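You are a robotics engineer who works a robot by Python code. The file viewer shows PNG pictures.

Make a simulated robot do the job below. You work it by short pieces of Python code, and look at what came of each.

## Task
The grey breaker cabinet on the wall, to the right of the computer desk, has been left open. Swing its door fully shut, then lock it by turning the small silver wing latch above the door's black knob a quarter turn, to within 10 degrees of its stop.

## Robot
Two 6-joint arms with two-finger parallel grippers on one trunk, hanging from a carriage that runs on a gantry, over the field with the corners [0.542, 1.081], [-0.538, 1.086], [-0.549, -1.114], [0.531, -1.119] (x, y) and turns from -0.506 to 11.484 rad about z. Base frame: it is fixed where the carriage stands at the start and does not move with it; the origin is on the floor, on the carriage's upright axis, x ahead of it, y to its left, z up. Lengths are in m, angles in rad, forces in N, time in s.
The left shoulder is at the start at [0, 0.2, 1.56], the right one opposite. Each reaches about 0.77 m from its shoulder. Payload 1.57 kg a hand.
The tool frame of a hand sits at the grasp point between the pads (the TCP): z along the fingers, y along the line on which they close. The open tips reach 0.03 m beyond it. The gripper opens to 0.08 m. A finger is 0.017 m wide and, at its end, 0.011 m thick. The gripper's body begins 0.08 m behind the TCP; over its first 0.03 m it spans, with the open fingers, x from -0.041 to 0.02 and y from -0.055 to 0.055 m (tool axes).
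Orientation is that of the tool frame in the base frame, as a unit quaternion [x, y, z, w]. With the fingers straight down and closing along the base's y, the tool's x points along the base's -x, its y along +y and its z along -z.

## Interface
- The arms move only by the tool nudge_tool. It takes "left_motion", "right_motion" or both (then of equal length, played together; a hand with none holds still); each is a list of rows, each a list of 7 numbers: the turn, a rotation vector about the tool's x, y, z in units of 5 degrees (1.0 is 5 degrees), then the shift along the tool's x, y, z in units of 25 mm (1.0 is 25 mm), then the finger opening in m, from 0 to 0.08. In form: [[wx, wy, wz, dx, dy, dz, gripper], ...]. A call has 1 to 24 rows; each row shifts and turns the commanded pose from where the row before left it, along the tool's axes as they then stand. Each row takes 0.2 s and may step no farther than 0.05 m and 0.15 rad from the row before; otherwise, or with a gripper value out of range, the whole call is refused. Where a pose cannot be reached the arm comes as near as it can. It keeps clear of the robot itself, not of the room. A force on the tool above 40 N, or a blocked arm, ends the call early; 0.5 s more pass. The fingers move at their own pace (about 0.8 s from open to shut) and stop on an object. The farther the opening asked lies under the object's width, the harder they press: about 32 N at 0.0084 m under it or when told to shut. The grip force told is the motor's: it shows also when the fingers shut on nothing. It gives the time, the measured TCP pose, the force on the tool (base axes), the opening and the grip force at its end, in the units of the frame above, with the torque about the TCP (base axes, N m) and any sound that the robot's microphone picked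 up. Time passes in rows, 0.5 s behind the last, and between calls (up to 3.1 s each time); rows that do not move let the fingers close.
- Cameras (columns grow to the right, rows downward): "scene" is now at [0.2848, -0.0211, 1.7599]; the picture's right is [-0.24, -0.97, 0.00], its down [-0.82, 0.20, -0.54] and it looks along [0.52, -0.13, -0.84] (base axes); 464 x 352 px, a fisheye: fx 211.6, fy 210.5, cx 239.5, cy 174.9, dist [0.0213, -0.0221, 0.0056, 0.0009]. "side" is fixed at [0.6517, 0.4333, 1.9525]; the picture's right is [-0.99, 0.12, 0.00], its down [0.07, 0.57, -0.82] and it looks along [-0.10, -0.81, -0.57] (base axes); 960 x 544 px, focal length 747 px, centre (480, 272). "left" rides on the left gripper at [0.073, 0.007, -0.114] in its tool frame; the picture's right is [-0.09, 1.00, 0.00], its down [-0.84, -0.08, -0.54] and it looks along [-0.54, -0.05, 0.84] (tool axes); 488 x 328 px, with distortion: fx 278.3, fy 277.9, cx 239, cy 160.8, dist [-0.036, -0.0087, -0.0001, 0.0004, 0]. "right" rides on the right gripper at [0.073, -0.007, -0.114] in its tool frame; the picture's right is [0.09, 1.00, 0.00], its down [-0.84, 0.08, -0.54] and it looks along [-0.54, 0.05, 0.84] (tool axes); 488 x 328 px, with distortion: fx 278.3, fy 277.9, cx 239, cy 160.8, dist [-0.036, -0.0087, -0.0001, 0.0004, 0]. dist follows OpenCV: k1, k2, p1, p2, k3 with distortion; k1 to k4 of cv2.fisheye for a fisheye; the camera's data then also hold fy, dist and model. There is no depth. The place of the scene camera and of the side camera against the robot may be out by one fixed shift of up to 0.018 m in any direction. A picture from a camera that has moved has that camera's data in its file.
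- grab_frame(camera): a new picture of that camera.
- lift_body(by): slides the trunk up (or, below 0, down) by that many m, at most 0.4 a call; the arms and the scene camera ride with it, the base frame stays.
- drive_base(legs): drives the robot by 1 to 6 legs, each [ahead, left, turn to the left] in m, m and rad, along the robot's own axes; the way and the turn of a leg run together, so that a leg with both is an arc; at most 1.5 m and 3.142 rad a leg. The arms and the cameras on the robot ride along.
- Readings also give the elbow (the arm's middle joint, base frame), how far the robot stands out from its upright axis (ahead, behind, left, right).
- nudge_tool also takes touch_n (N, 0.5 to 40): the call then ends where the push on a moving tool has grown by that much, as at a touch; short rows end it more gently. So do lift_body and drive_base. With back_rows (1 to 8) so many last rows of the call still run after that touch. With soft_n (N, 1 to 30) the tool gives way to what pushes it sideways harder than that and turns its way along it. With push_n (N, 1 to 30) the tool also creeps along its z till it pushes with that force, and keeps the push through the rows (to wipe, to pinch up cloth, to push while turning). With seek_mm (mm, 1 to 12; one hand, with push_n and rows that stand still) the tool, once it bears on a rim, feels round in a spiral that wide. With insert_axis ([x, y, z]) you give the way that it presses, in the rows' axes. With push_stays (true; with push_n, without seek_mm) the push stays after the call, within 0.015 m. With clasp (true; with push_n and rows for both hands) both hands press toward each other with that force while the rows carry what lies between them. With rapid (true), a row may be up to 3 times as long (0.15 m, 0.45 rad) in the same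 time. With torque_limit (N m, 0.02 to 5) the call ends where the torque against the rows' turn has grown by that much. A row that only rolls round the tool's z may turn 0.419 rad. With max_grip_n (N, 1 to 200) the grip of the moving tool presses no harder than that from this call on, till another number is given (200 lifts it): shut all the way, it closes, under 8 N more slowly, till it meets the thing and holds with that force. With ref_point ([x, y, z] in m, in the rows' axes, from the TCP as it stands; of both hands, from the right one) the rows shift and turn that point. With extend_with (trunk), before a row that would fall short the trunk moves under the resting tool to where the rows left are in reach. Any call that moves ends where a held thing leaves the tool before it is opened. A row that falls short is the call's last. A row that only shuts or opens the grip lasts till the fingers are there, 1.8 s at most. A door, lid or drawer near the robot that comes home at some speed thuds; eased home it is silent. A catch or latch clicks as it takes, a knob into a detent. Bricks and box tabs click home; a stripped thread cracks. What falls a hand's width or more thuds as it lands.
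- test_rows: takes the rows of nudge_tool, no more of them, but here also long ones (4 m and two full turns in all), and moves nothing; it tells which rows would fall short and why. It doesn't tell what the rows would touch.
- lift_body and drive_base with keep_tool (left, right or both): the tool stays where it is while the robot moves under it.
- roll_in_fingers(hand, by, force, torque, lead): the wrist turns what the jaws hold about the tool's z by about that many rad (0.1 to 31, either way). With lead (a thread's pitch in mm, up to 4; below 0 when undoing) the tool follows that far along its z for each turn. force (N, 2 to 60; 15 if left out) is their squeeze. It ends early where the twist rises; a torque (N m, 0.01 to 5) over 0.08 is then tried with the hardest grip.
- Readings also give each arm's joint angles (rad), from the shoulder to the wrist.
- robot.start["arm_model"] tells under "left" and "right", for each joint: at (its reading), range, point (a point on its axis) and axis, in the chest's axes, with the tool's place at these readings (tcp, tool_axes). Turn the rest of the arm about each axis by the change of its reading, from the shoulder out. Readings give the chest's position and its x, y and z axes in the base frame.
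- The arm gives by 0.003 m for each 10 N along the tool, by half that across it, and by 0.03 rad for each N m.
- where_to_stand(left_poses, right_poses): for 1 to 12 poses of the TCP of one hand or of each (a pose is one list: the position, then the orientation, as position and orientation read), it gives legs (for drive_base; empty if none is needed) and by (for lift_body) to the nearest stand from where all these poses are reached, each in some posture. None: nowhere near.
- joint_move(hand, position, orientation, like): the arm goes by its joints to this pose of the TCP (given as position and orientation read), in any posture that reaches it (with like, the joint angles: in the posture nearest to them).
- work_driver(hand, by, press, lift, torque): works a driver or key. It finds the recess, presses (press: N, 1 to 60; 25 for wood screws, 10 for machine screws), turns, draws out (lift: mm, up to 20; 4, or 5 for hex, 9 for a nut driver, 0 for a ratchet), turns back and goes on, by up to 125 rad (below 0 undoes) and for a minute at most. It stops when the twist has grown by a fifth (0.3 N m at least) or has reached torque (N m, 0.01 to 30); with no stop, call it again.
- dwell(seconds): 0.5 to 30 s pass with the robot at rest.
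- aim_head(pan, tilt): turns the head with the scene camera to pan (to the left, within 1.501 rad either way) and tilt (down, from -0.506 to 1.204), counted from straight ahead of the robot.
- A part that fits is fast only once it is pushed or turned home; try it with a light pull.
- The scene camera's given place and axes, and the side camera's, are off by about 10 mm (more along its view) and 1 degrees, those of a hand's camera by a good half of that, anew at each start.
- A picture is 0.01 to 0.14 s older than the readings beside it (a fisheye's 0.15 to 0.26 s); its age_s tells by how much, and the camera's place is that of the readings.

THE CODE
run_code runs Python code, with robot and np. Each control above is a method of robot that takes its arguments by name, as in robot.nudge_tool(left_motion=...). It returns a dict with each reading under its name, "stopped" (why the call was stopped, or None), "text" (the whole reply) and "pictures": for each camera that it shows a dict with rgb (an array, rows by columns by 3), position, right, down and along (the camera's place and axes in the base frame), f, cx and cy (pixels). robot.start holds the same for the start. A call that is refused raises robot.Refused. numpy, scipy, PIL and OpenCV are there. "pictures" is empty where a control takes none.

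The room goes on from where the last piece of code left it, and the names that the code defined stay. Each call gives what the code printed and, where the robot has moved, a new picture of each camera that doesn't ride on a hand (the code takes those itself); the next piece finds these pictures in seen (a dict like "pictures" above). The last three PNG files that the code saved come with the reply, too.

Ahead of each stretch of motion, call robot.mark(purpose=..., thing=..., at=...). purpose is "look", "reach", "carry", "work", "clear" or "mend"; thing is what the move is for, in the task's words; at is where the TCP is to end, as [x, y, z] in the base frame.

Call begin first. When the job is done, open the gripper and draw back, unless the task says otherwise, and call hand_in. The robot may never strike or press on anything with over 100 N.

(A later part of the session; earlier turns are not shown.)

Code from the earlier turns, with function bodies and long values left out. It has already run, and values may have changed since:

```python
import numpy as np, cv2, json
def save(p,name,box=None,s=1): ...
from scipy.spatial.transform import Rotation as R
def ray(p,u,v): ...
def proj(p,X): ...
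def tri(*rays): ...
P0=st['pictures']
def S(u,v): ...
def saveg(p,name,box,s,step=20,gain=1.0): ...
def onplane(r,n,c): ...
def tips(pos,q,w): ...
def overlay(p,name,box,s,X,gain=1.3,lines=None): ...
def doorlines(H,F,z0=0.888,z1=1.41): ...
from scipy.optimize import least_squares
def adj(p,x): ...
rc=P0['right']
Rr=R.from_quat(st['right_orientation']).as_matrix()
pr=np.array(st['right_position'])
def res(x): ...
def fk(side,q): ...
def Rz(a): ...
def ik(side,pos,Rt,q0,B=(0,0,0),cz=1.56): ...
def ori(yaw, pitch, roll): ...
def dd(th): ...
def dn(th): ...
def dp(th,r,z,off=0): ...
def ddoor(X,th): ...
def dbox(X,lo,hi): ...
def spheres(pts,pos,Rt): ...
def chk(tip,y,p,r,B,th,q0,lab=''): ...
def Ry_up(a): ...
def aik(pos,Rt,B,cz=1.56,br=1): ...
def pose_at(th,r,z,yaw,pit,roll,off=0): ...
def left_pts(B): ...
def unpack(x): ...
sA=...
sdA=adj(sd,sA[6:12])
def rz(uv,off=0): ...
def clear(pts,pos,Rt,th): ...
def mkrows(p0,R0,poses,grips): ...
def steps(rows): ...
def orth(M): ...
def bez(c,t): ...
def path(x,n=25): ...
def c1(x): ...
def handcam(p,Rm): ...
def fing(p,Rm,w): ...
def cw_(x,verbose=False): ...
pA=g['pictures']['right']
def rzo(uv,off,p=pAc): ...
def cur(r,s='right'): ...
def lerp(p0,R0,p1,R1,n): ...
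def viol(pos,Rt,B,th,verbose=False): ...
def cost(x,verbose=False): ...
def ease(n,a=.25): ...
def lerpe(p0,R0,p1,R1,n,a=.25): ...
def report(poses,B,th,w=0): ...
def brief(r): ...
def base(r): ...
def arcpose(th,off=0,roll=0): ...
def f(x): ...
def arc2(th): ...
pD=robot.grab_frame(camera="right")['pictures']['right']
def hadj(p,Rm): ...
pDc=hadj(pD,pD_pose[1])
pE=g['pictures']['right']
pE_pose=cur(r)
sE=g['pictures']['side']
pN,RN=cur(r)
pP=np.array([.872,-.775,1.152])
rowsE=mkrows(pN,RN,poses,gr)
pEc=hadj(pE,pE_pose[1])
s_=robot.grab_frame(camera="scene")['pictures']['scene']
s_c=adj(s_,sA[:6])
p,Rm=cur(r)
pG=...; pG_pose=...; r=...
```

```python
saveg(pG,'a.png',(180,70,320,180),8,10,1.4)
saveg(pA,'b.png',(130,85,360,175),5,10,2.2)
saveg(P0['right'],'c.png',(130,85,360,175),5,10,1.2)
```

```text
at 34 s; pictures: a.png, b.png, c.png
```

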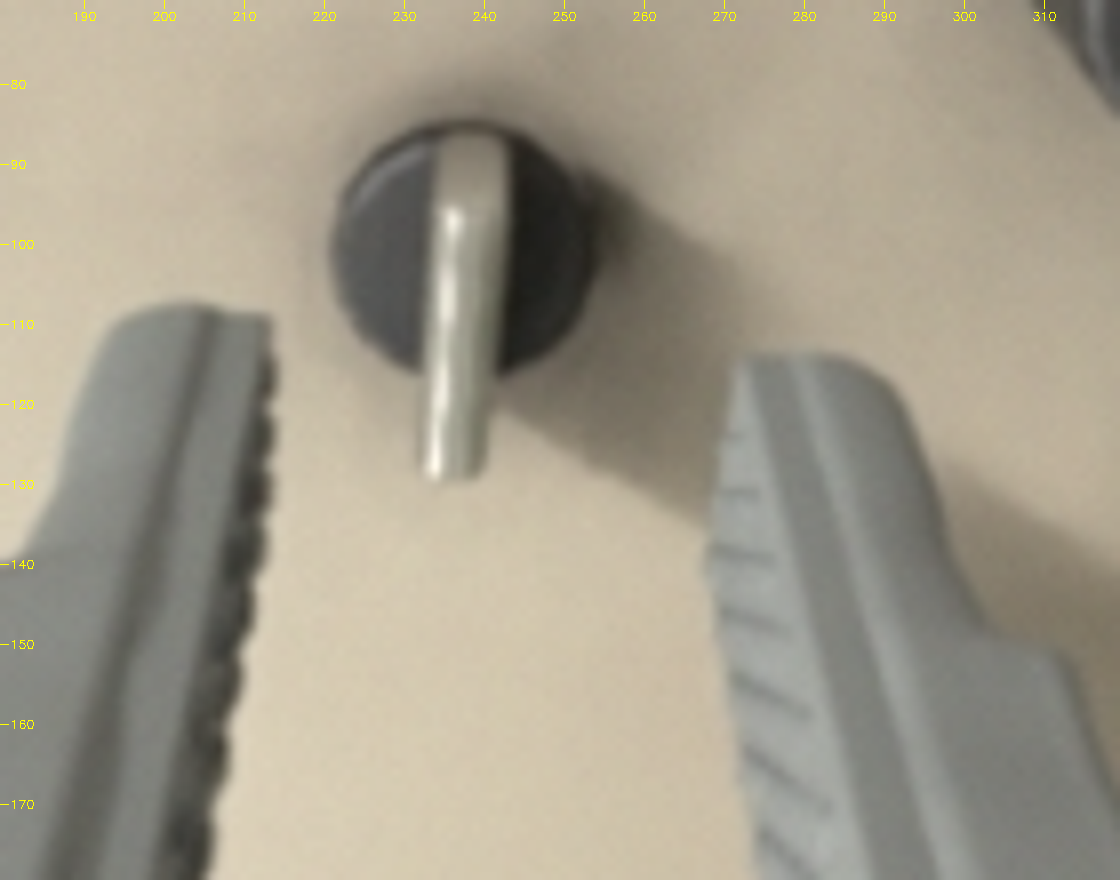

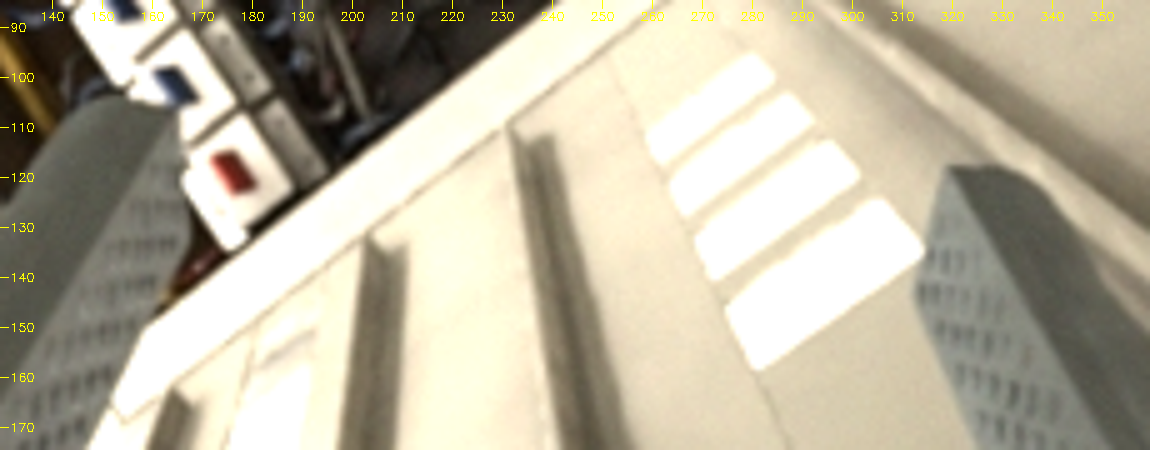

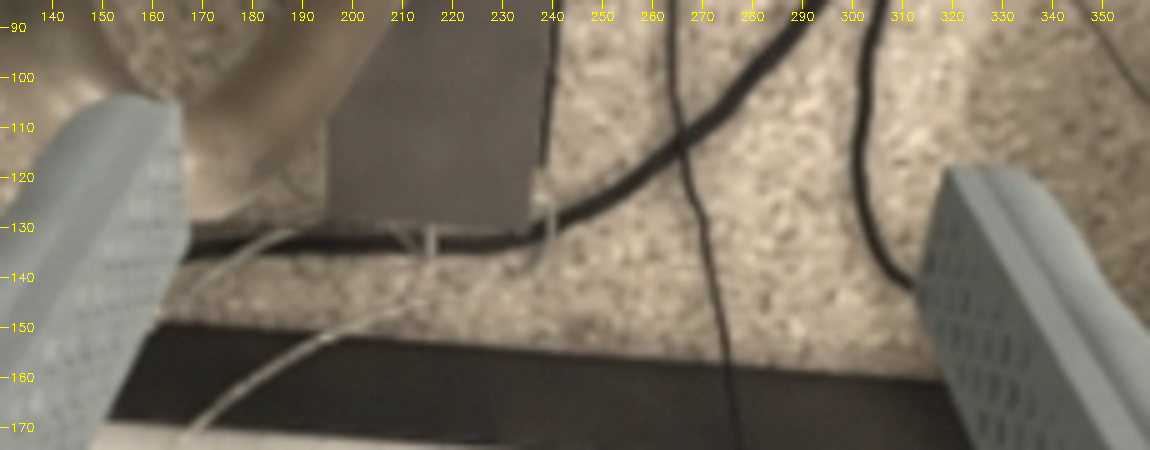

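```python
tc=dict(rc);tc['position']=Rr.T@(rc['position']-pr)
for k in('right','down','along'): tc[k]=Rr.T@rc[k]
print(tc['position'])
obs=[((.0085,-.04005,.03),(165,105.5)),((-.0085,-.04005,.03),(167.5,132.5)),((.0085,.04005,.03),(319,118)),((-.0085,.04005,.03),(312,143)),
     ((.0085,-.0148,.03),(213,109)),((.0085,.0148,.03),(272,113.7)),((-.0085,.0148,.03),(267.5,139))]
def f(x):
    c=adj(tc,x);rr=[*(x[:3]/.005),*(x[3:6]/.008)]
    for X,uv in obs:
        X=np.array(X);X[0]*=1+x[6];X[1]+=np.sign(X[1])*x[7];X[2]+=x[8];rr+=list((proj(c,X)[0]-uv)/.7)
    return np.r_[rr,x[6]/.1,x[7]/.001,x[8]/.001]
sm=least_squares(f,np.zeros(9));print(sm.x,np.round(sm.fun,1))
tcA=adj(tc,sm.x)
pT,RT=pG_pose
for zd in(.080,.083,.086,.09):
    X=onplane(ray(tcA,237.5,100.8),[0,0,1],zd);a=onplane(ray(tcA,220.7,100),[0,0,1],zd);b=onplane(ray(tcA,254.2,101.6),[0,0,1],zd)
    print(zd,X,'dia',np.linalg.norm(a-b),'base',pT+RT@X)
# side camera: gap from tips to the rosette
print('tip px',proj(sdA,[pT+RT@[0,-.02,.03],pT+RT@[0,.02,.03]]))
for uv in[(274,164.5),(276.5,181),(249.5,174.3),(261,174)]: print(uv,onplane(ray(sdA,*uv),[0,1,0],-1.11))
# door lines as a check of the square-on direction
for a,b in[((59,126),(24,0)),((120,130),(101,0)),((400,24),(345,190)),((175,0),(487,34)),((59,126),(120,130))]:
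    A=onplane(ray(tcA,*a),[0,0,1],.086);B=onplane(ray(tcA,*b),[0,0,1],.086);print(A[:2],B[:2],np.degrees(np.arctan2(*(B-A)[[1,0]])))
A=onplane(ray(tcA,238.3,96),[0,0,1],.065);B=onplane(ray(tcA,235.8,128),[0,0,1],.065);print('wing',A,B,np.degrees(np.arctan2(*(A-B)[[1,0]])))
```

```text
[ 0.0732 -0.0035 -0.1132]
[-0.0076 -0.003   0.0048 -0.0001 -0.003   0.0079 -0.074   0.0009 -0.0002] [-1.5 -0.6  1.  -0.  -0.4  1.   0.5 -0.2 -0.8 -0.7 -0.8 -0.5 -0.1  0.1
  0.4  0.1  0.1  0.2  0.6  1.  -0.7  0.9 -0.2]
0.08 [-0.0054 -0.0021  0.08  ] dia 0.023752374205651555 base [ 0.9613 -1.0944  1.1558]
0.083 [-0.0065 -0.0021  0.083 ] dia 0.024130742024727637 base [ 0.9643 -1.0933  1.1557]
0.086 [-0.0076 -0.002   0.086 ] dia 0.024509109843803712 base [ 0.9673 -1.0922  1.1557]
0.09 [-0.0092 -0.0019  0.09  ] dia 0.025013600269238486 base [ 0.9713 -1.0907  1.1556]
tip px [[279.0752 167.445 ]
 [281.5614 183.4427]]
(274, 164.5) [ 0.923  -1.11    1.1761]
(276.5, 181) [ 0.9234 -1.11    1.1348]
(249.5, 174.3) [ 0.9798 -1.11    1.1547]
(261, 174) [ 0.9547 -1.11    1.1541]
[-0.0394 -0.1399] [ 0.0486 -0.1412] -0.8106787123680247
[-0.0391 -0.0917] [ 0.0509 -0.0914] 0.19923000327292145
[0.0536 0.0976] [-0.0825  0.1008] 178.63873469342212
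[ 0.054  -0.0455] [0.055  0.1595] 89.73069334487596
[-0.0394 -0.1399] [-0.0391 -0.0917] 89.55371462413035
wing [ 0.0036 -0.0022  0.065 ] [-0.0194 -0.002   0.065 ] -0.4785563306335295
at 34 s; pictures: none, as the robot has not moved
```

```python
pN,RN=cur(r)
pg=pN+RN@[-.0065,-.0021,.049]
robot.mark(purpose="reach",thing="silver wing latch",at=[float(v) for v in pg])
poses=[]
for t in ease(7,.35):
    l=min(1,t*1.8);poses.append((pN+RN@[-.0065*l,-.0021*l,.049*t],RN))
r=robot.nudge_tool(right_motion=mkrows(pN,RN,poses,0.022));brief(r)
pH=robot.grab_frame(camera="right")['pictures']['right'];pH_pose=cur(r)
saveg(pH,'a.png',(180,70,320,190),8,10,1.4)
saveg(robot.grab_frame(camera="side")['pictures']['side'],'b.png',(225,140,325,210),10,10,1.3)
print(pg)
```

```text
stopped None
time 35.9
right_position [0.93, -1.0933, 1.156]
right_orientation [-0.498, 0.5, -0.5, 0.502]
right_ft_force [-0.2, 0.4, -0.1]
right_wrist_torque [0.03, 0.01, -0.02]
right_width 0.0218
right_gripper_force 0.1
right_joint angles [0.499, 0.281, 0.0, 0.88, -0.929, 0.634, -0.742]
robot x, y, heading [0.4238, -0.7477, 0.009]
chest position [0.4234, -0.7432, 1.5606]
[ 0.9303 -1.0933  1.1556]
at 36 s; pictures: scene, side, a.png, b.png
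```

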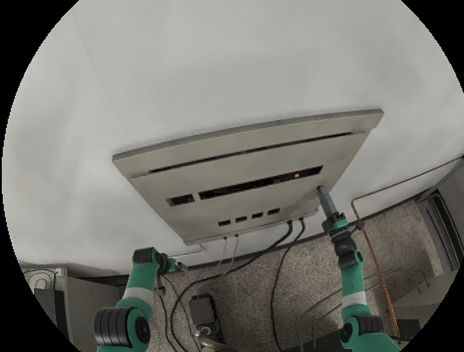

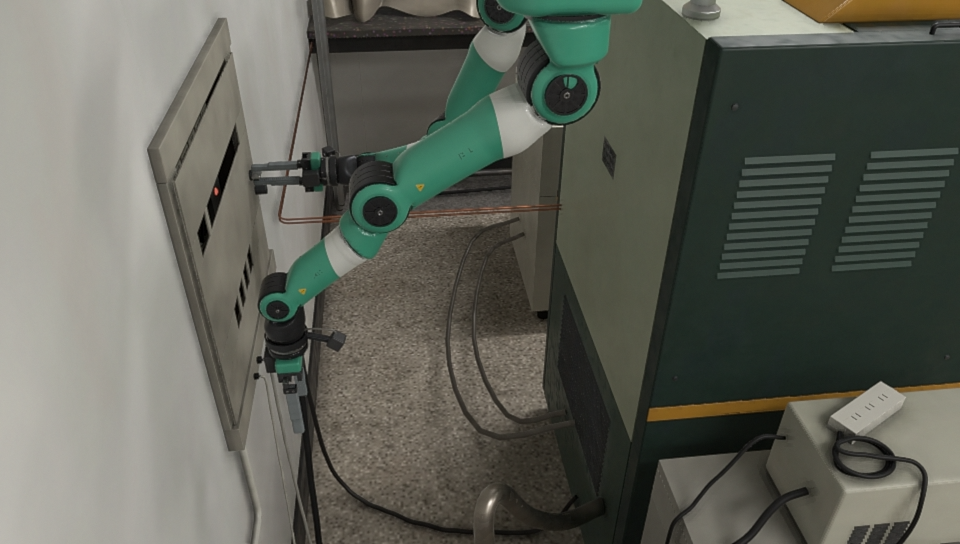

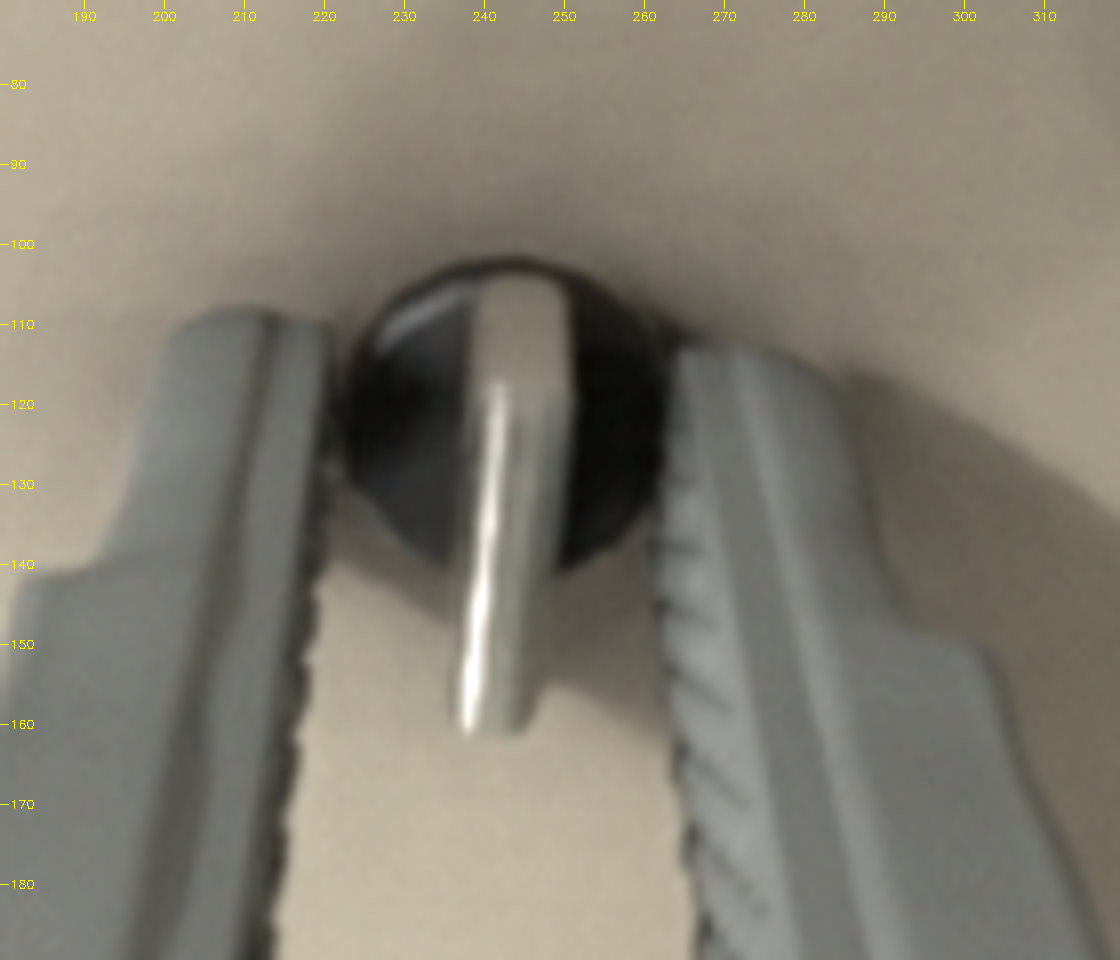

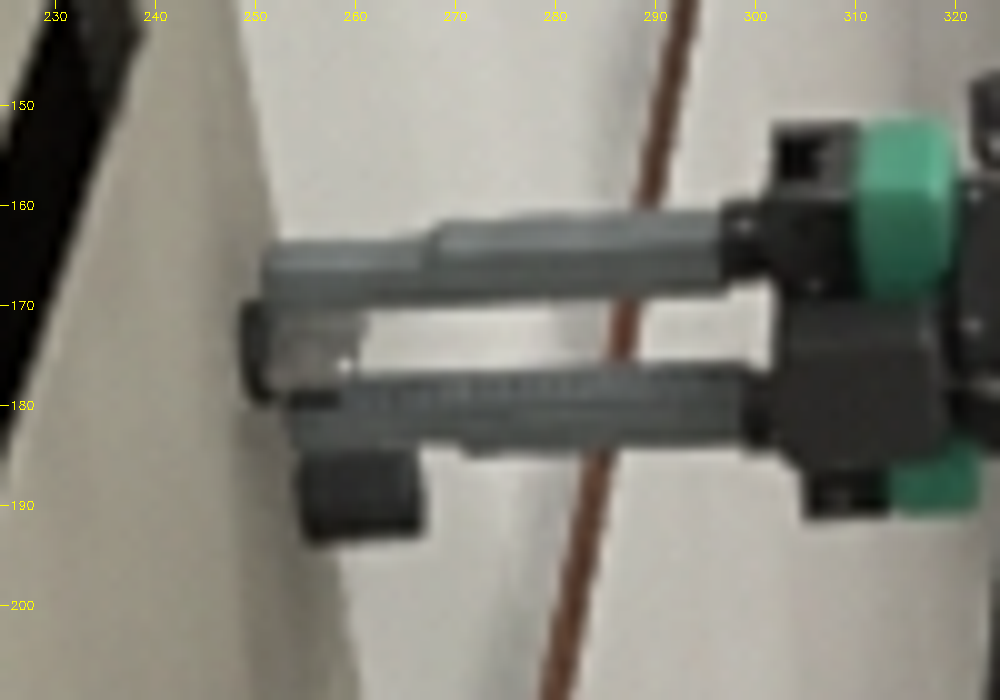

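```python
def wr(pose,uv):
    o,d_=ray(tcA,*uv);return pose[0]+pose[1]@o,pose[1]@d_
X,e=tri(wr(pG_pose,(237.5,100.8)),wr(pH_pose,(243,122)));print(X,e,pH_pose[1].T@(X-pH_pose[0]))
for zd in(.032,.034,.036): print(onplane(ray(tcA,243,122),[0,0,1],zd),np.linalg.norm(onplane(ray(tcA,221.7,121),[0,0,1],zd)-onplane(ray(tcA,264.3,123),[0,0,1],zd)))
for z in(.012,.014):
    A=onplane(ray(tcA,244.5,118),[0,0,1],z);B=onplane(ray(tcA,241,161),[0,0,1],z);print(A,B,(A+B)/2)
print(proj(tcA,[[0,0,.03],[.0079,-.0118,.03],[.0079,.0118,.03]]))
pN,RN=cur(r)
rows=[[0,0,1.5,0,0,0,0.0]]*13
print(robot.test_rows(right_motion=rows)['text'])
```

```text
[ 0.9593 -1.0952  1.1556] [0.0002, 0.0002] [0.0019 0.0005 0.0293]
[0.0008 0.0008 0.032 ] 0.023516328045239523
[-0.0002  0.0009  0.034 ] 0.023851491184671454
[-0.0011  0.001   0.036 ] 0.02418665432410338
[0.0121 0.0003 0.012 ] [-0.012   0.0007  0.012 ] [0.0001 0.0005 0.012 ]
[0.0112 0.0004 0.014 ] [-0.0133  0.0009  0.014 ] [-0.001   0.0006  0.014 ]
[[241.48   124.7107]
 [220.6201 109.4906]
 [264.847  113.0465]]
every row is in reach
at 36 s; pictures: scene, side
```

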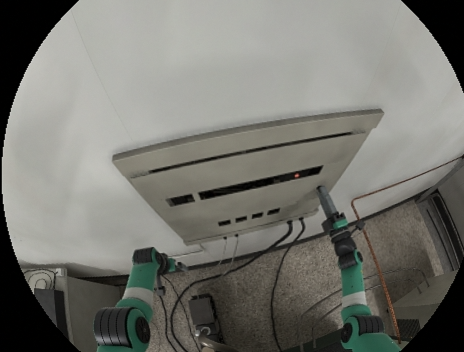

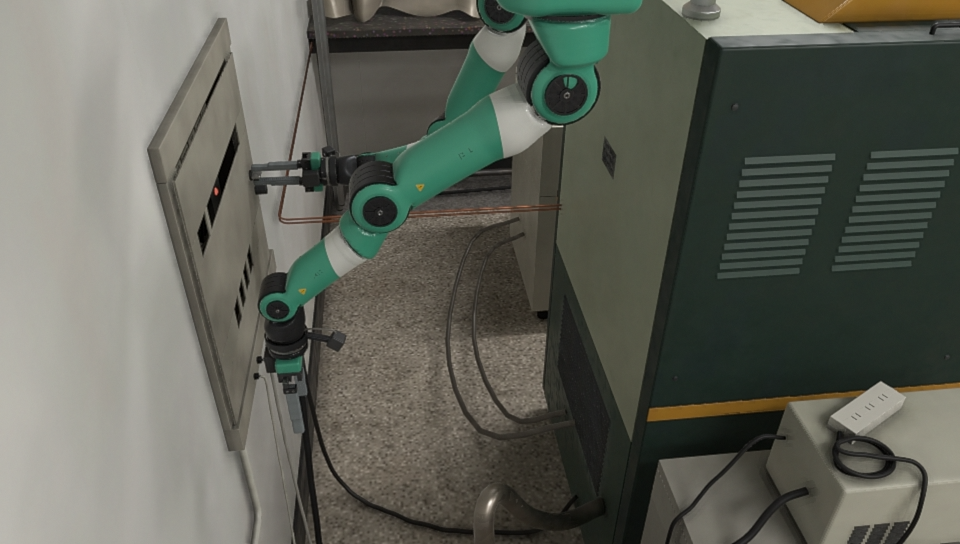

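```python
robot.mark(purpose="work",thing="silver wing latch",at=[float(v) for v in pN])
r=robot.nudge_tool(right_motion=[[0,0,0,0,.0007/.025,0,0.0]]+[[0,0,0,0,0,0,0.0]]*3);brief(r)
pI=robot.grab_frame(camera="right")['pictures']['right'];pI_pose=cur(r)
saveg(pI,'a.png',(180,70,320,190),8,10,1.4)
```

```text
stopped None
time 37.5
right_position [0.9302, -1.0945, 1.1548]
right_orientation [-0.499, 0.5, -0.5, 0.502]
right_ft_force [-0.9, 0.4, 2.6]
right_wrist_torque [0.0, 0.06, -0.03]
right_width 0.0056
right_gripper_force 32.1
right_joint angles [0.499, 0.283, 0.0, 0.878, -0.93, 0.634, -0.74]
robot x, y, heading [0.4238, -0.7477, 0.009]
chest position [0.4234, -0.7432, 1.5606]
left_mean force [-0.13, -0.15, 0.06]
right_mean force [-1.18, 0.53, 2.97]
at 38 s; pictures: scene, side, a.png
```

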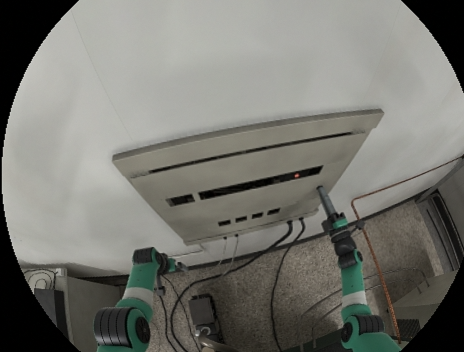

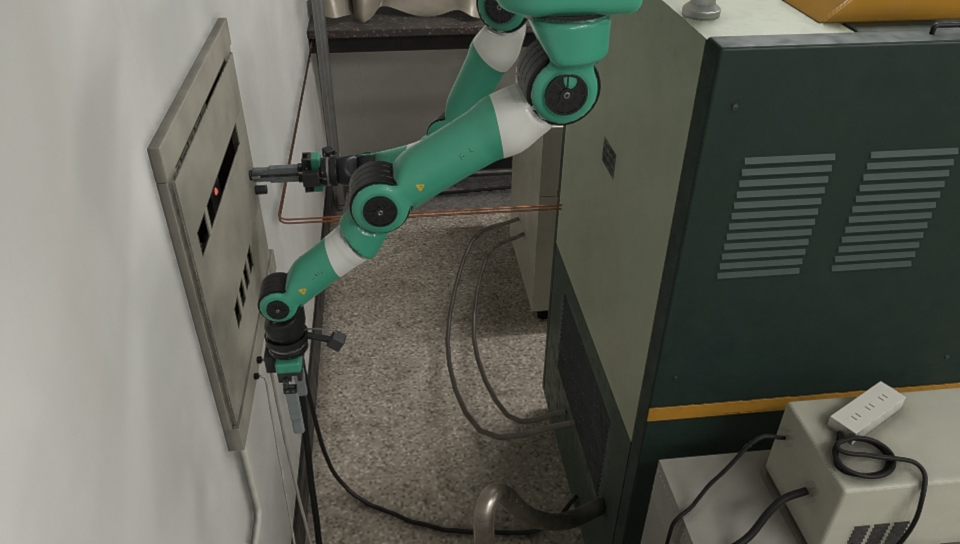

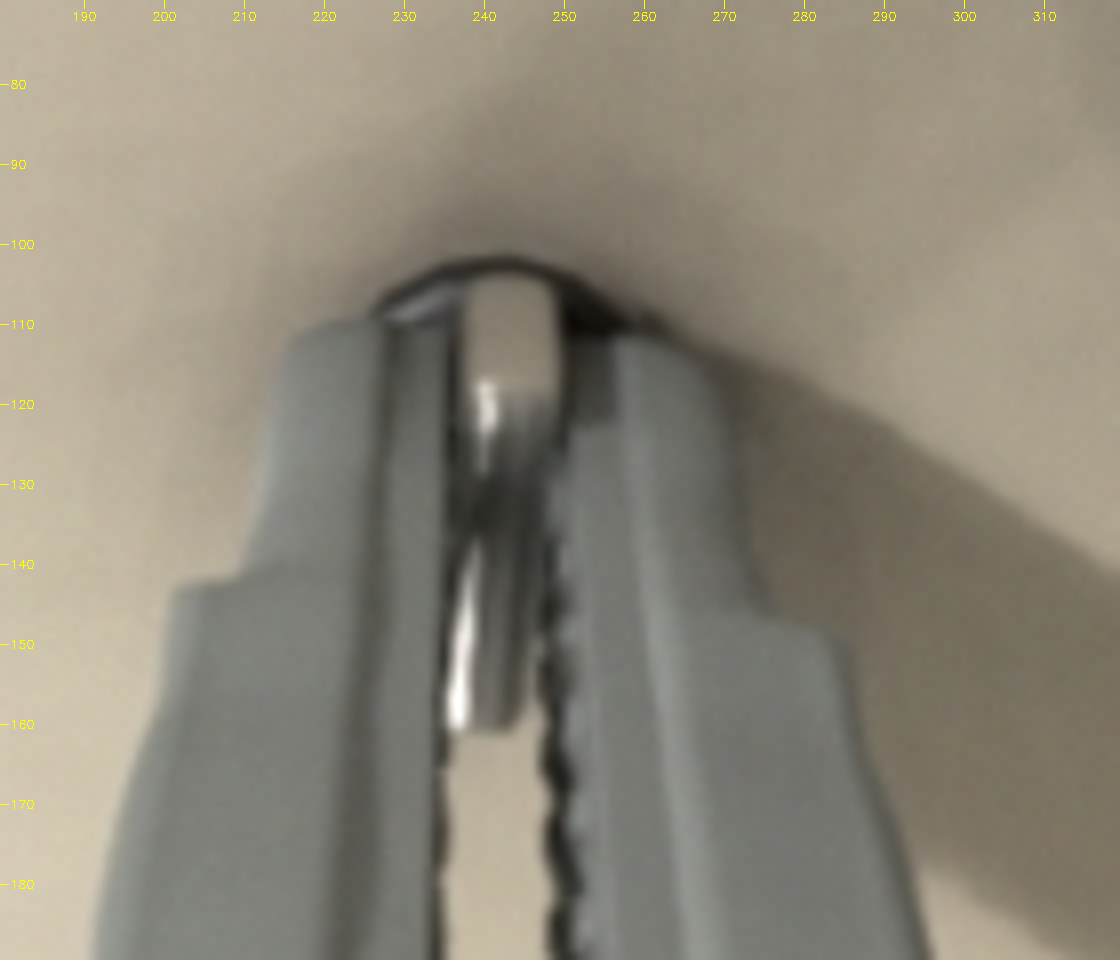

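```python
degs=[3,5]+[7.5]*9+[5,4,3,2.5,2,2,2]
r=robot.nudge_tool(right_motion=[[0,0,a/5,0,0,0,0.0] for a in degs],torque_limit=0.3);print(r['text'])
p,Rm=cur(r);print('turned',np.degrees(R.from_matrix(pI_pose[1].T@Rm).as_rotvec()))
pJ=robot.grab_frame(camera="right")['pictures']['right'];pJ_pose=cur(r)
saveg(pJ,'a.png',(180,70,320,190),8,10,1.4)
saveg(robot.grab_frame(camera="side")['pictures']['side'],'b.png',(140,0,340,260),4,20,1.3)
```

```text
time: 41.4
left_position: [0.8432, -0.5397, 0.9999]
left_orientation: [-0.003, 1.0, 0.0, -0.001]
left_ft_force: [0.2, -0.2, 0.3]
left_wrist_torque: [0.0, -0.02, -0.02]
left_width: 0.08
left_gripper_force: 0.0
left_joint angles: [0.0, 0.881, 0.0, 0.04, 0.0, -0.923, 0.0]
left_elbow: [0.6732, -0.5452, 1.3962]
right_position: [0.931, -1.0937, 1.1544]
right_orientation: [0.003, 0.705, 0.0, 0.709]
right_ft_force: [-0.9, 2.1, 0.8]
right_wrist_torque: [-0.06, -0.01, 0.05]
right_width: 0.0056
right_gripper_force: 32.1
right_joint angles: [0.494, 0.281, 0.0, 0.876, -0.909, 0.628, 0.812]
right_elbow: [0.525, -0.9999, 1.2801]
right joints allow a turn about the tool's z of: [2.094, -3.84]
trunk travel left (down, up): [-0.559, 0.077]
robot x, y, heading: [0.4238, -0.7477, 0.009]
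stands out: [0.535, 0.094, 0.263, 0.403]
chest position: [0.4234, -0.7431, 1.5606]
chest axes: [[1.0, 0.0078, 0.0], [-0.0078, 1.0, 0.0001], [0.0, -0.0001, 1.0]]
head pan, tilt: [-0.244, 1.002]
stopped in row 18 (right hand): the torque grew by the amount asked; the commanded pose is now the measured one
turned [ 0.3559  0.1158 90.0705]
at 41 s; pictures: scene, side, a.png, b.png
```

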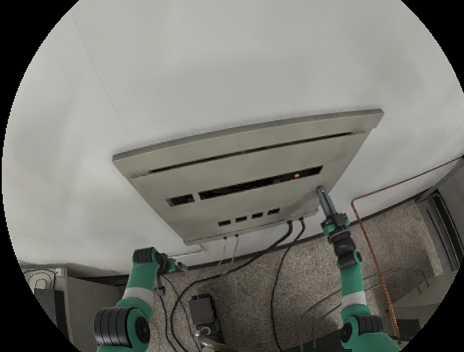

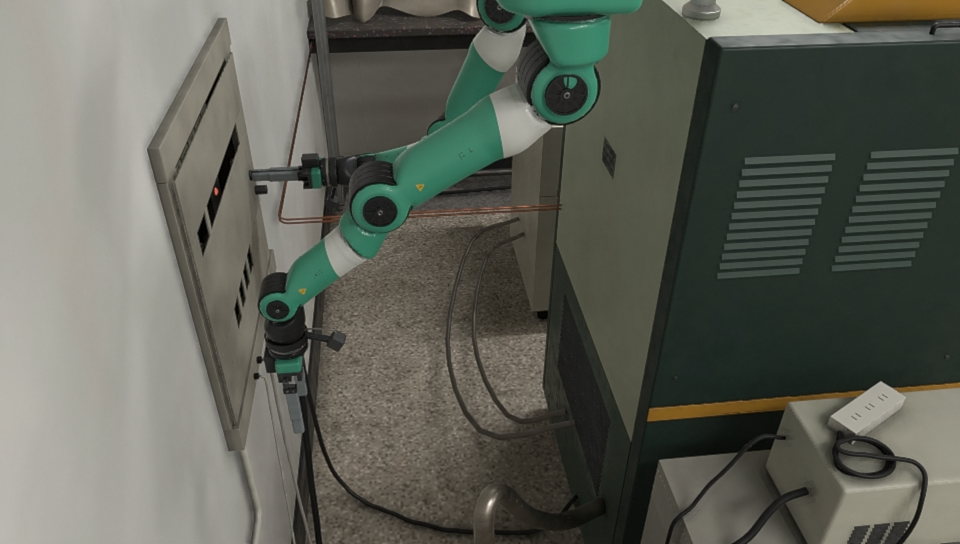

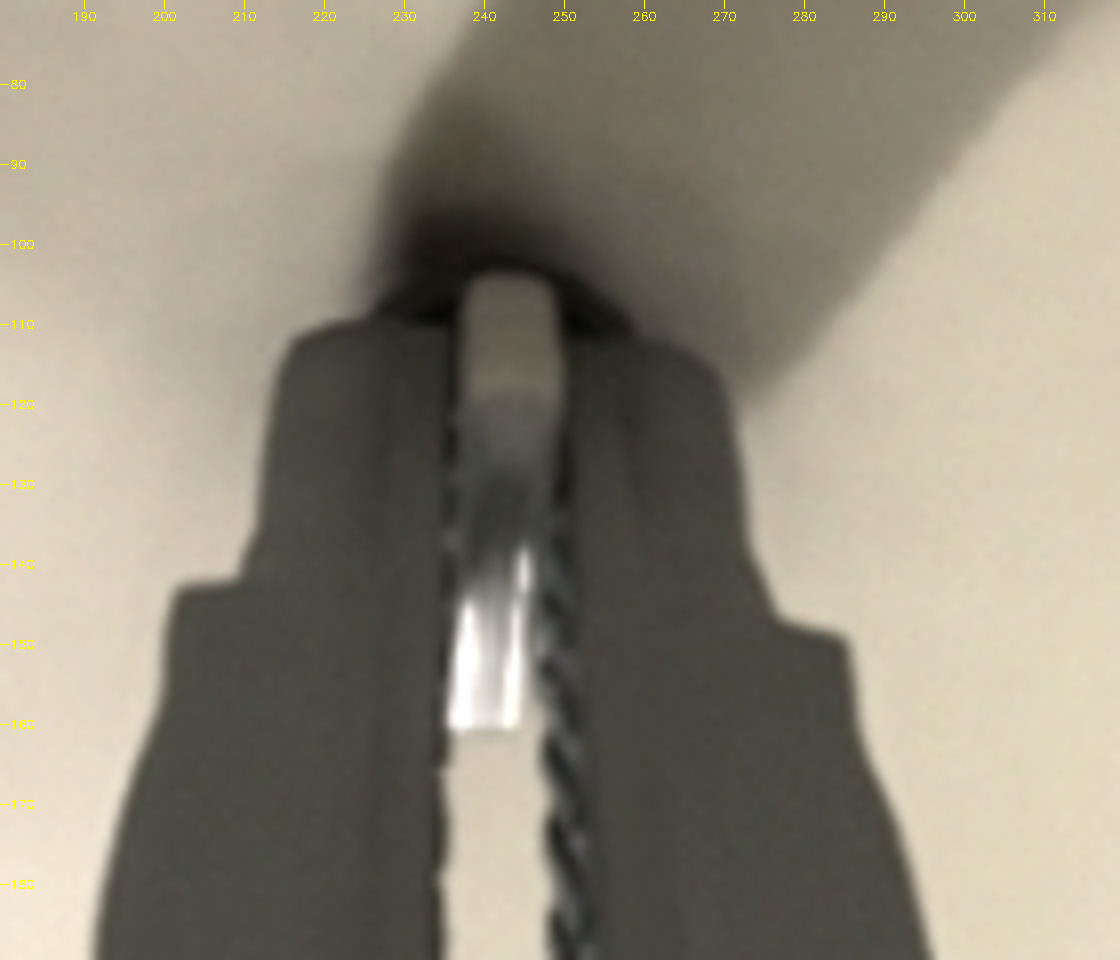

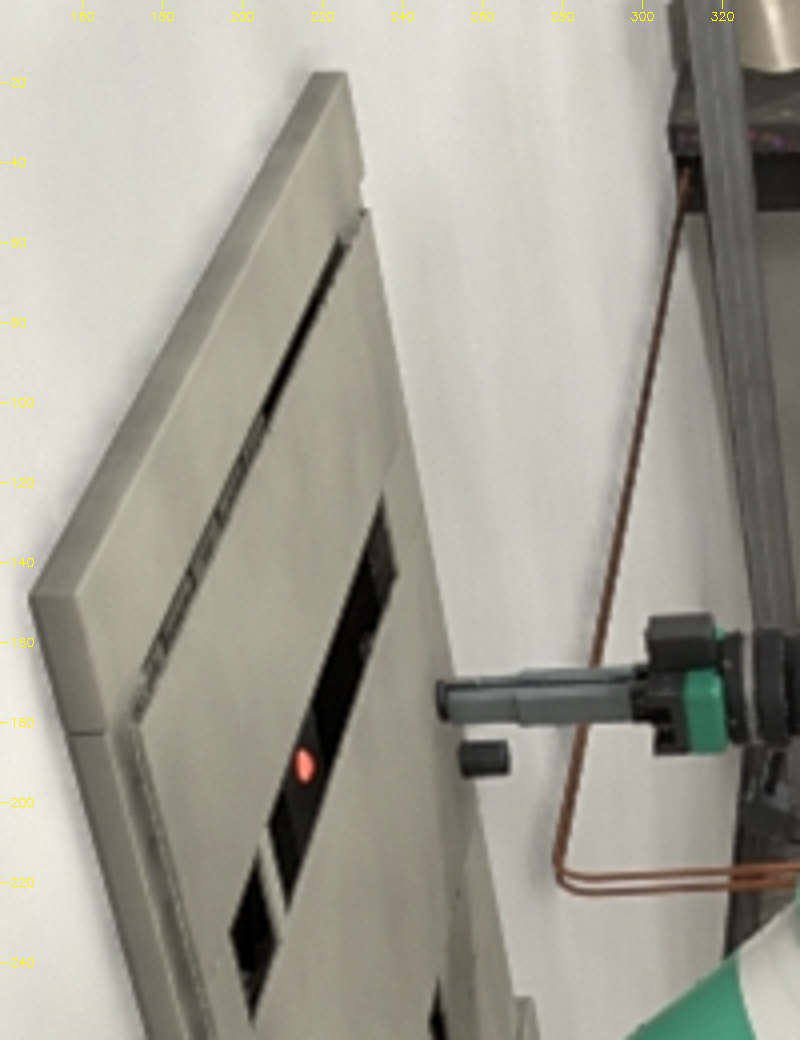

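```python
pN,RN=cur(r)
robot.mark(purpose="clear",thing="silver wing latch",at=[float(v) for v in pN-RN[:,2]*.12])
poses=[(pN,RN)]*3+[(pN-RN[:,2]*.12*t,RN) for t in ease(8,.3)]
r=robot.nudge_tool(right_motion=mkrows(pN,RN,poses,0.08));brief(r)
pK=robot.grab_frame(camera="right")['pictures']['right'];pK_pose=cur(r)
save(pK,'a.png',None,2);saveg(pK,'c.png',(190,20,290,120),8,10,1.4)
saveg(robot.grab_frame(camera="side")['pictures']['side'],'b.png',(140,0,340,260),4,20,1.3)
```

```text
stopped None
time 44.7
right_position [0.8097, -1.0939, 1.1549]
right_orientation [0.003, 0.706, -0.002, 0.708]
right_ft_force [0.2, -0.1, 0.4]
right_wrist_torque [0.0, 0.01, 0.0]
right_width 0.0802
right_gripper_force 0.0
right_joint angles [0.752, -0.094, 0.0, 1.363, -1.251, 0.791, 1.136]
robot x, y, heading [0.4238, -0.7477, 0.009]
chest position [0.4234, -0.7432, 1.5606]
at 45 s; pictures: scene, side, a.png, c.png, b.png
```

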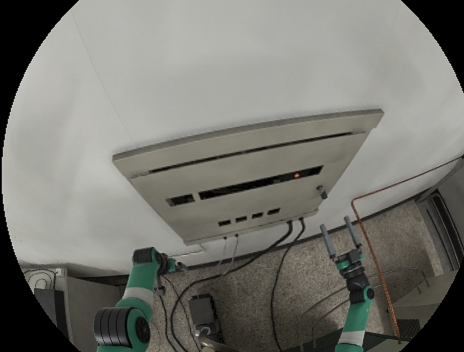

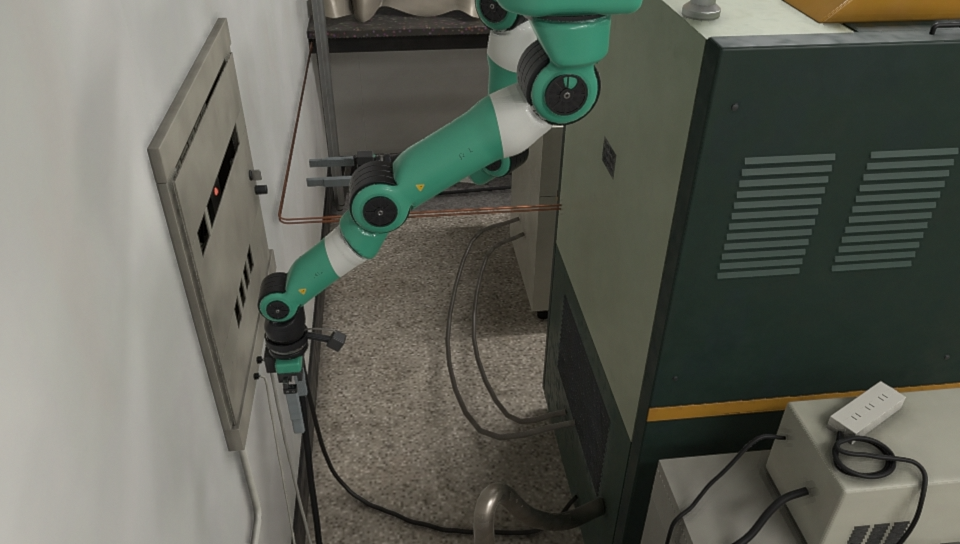

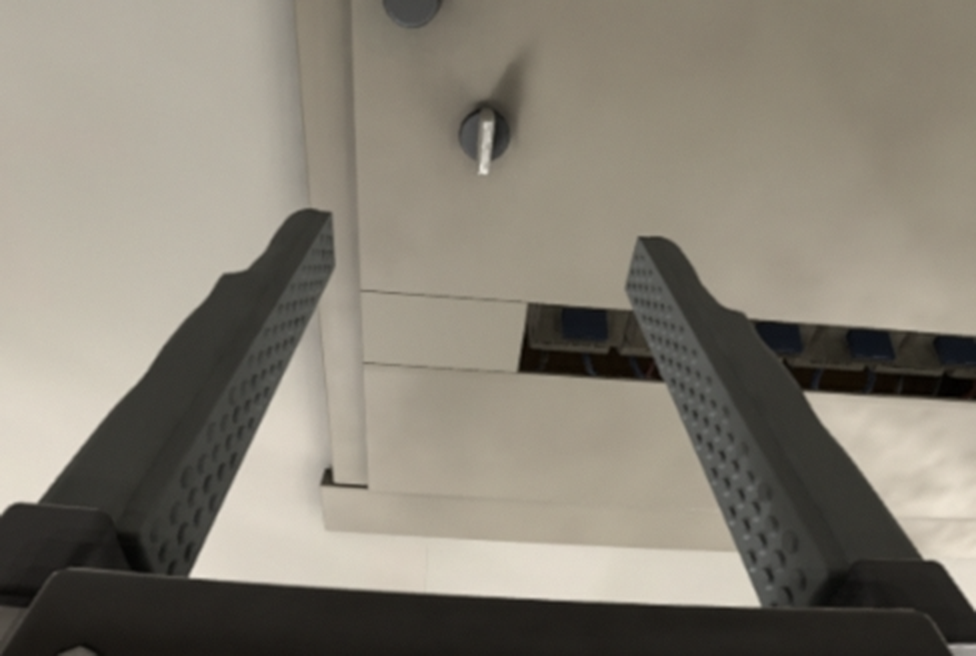

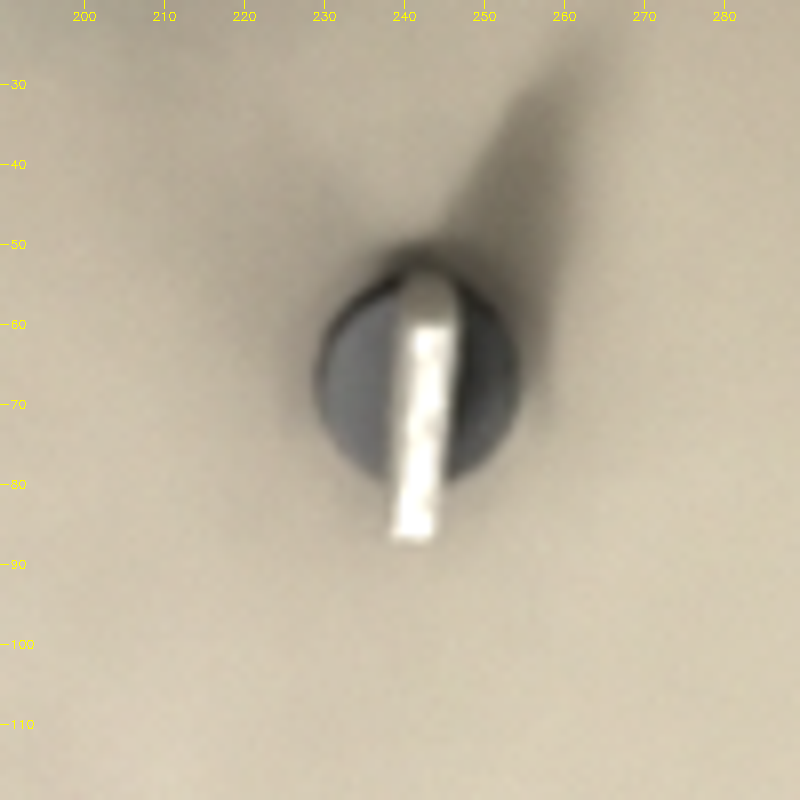

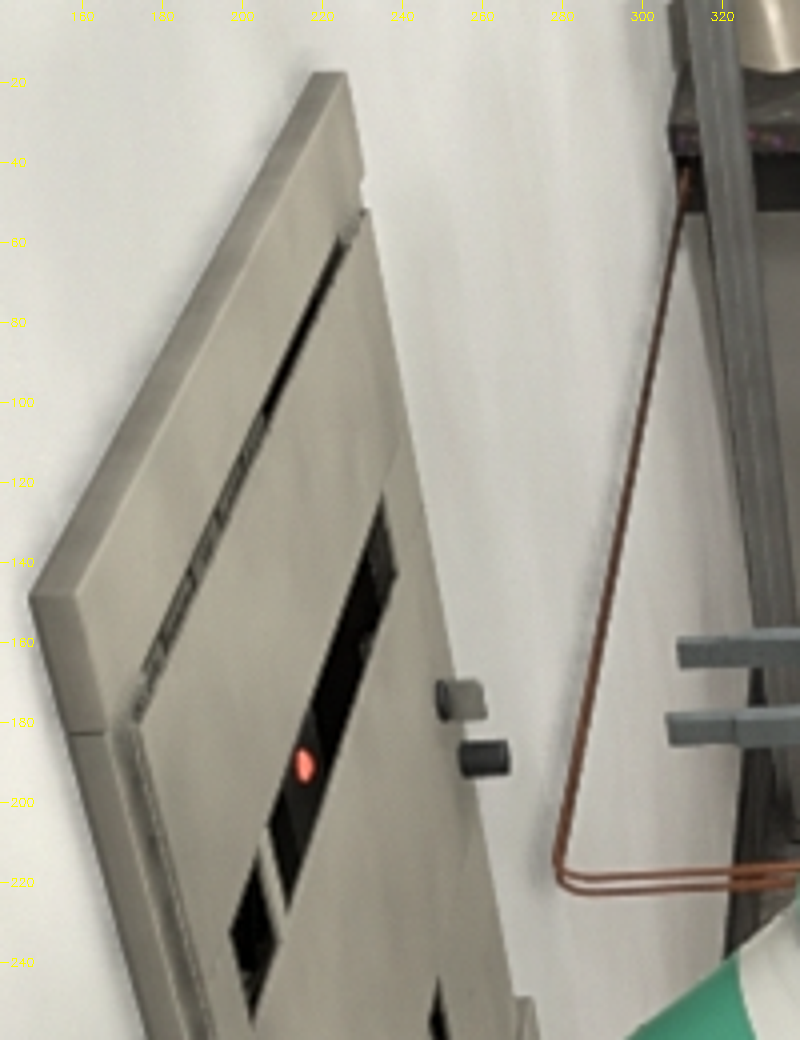

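```python
pL=robot.grab_frame(camera="right")['pictures']['right'];saveg(pL,'c.png',(190,20,290,120),8,10,1.4)
def W(uv,x): return onplane(wr(pK_pose,uv),[1,0,0],x)
A,B=W((243.2,60.5),.943),W((241,86.5),.943);print('wing from vertical',np.degrees(np.arctan2(B[1]-A[1],B[2]-A[2])))
A,B=W((176,2),.967),W((183.5,243),.967);print('door edge from vertical',np.degrees(np.arctan2(B[1]-A[1],B[2]-A[2])))
sL=robot.grab_frame(camera="side")['pictures']['side']
a=cv2.cvtColor(sE['rgb'],cv2.COLOR_RGB2GRAY)[40:150,210:255].astype(np.float32);b=cv2.cvtColor(sL['rgb'],cv2.COLOR_RGB2GRAY)[40:150,210:255].astype(np.float32)
print('door shift in px since it was pressed home',cv2.phaseCorrelate(a,b))
```

```text
wing from vertical 0.26823252116555923
door edge from vertical -0.1835208174606112
door shift in px since it was pressed home ((0.5379424840211726, 0.025586352586742578), 0.9883921930525038)
at 45 s; pictures: c.png
```

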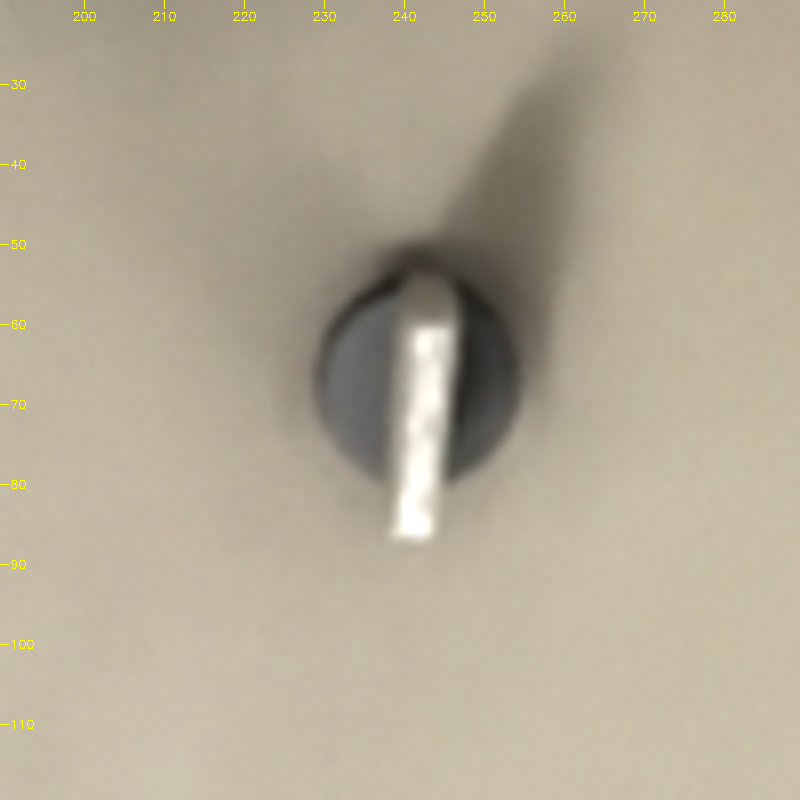

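Request:
hand_in()

```text
Handed in.
```

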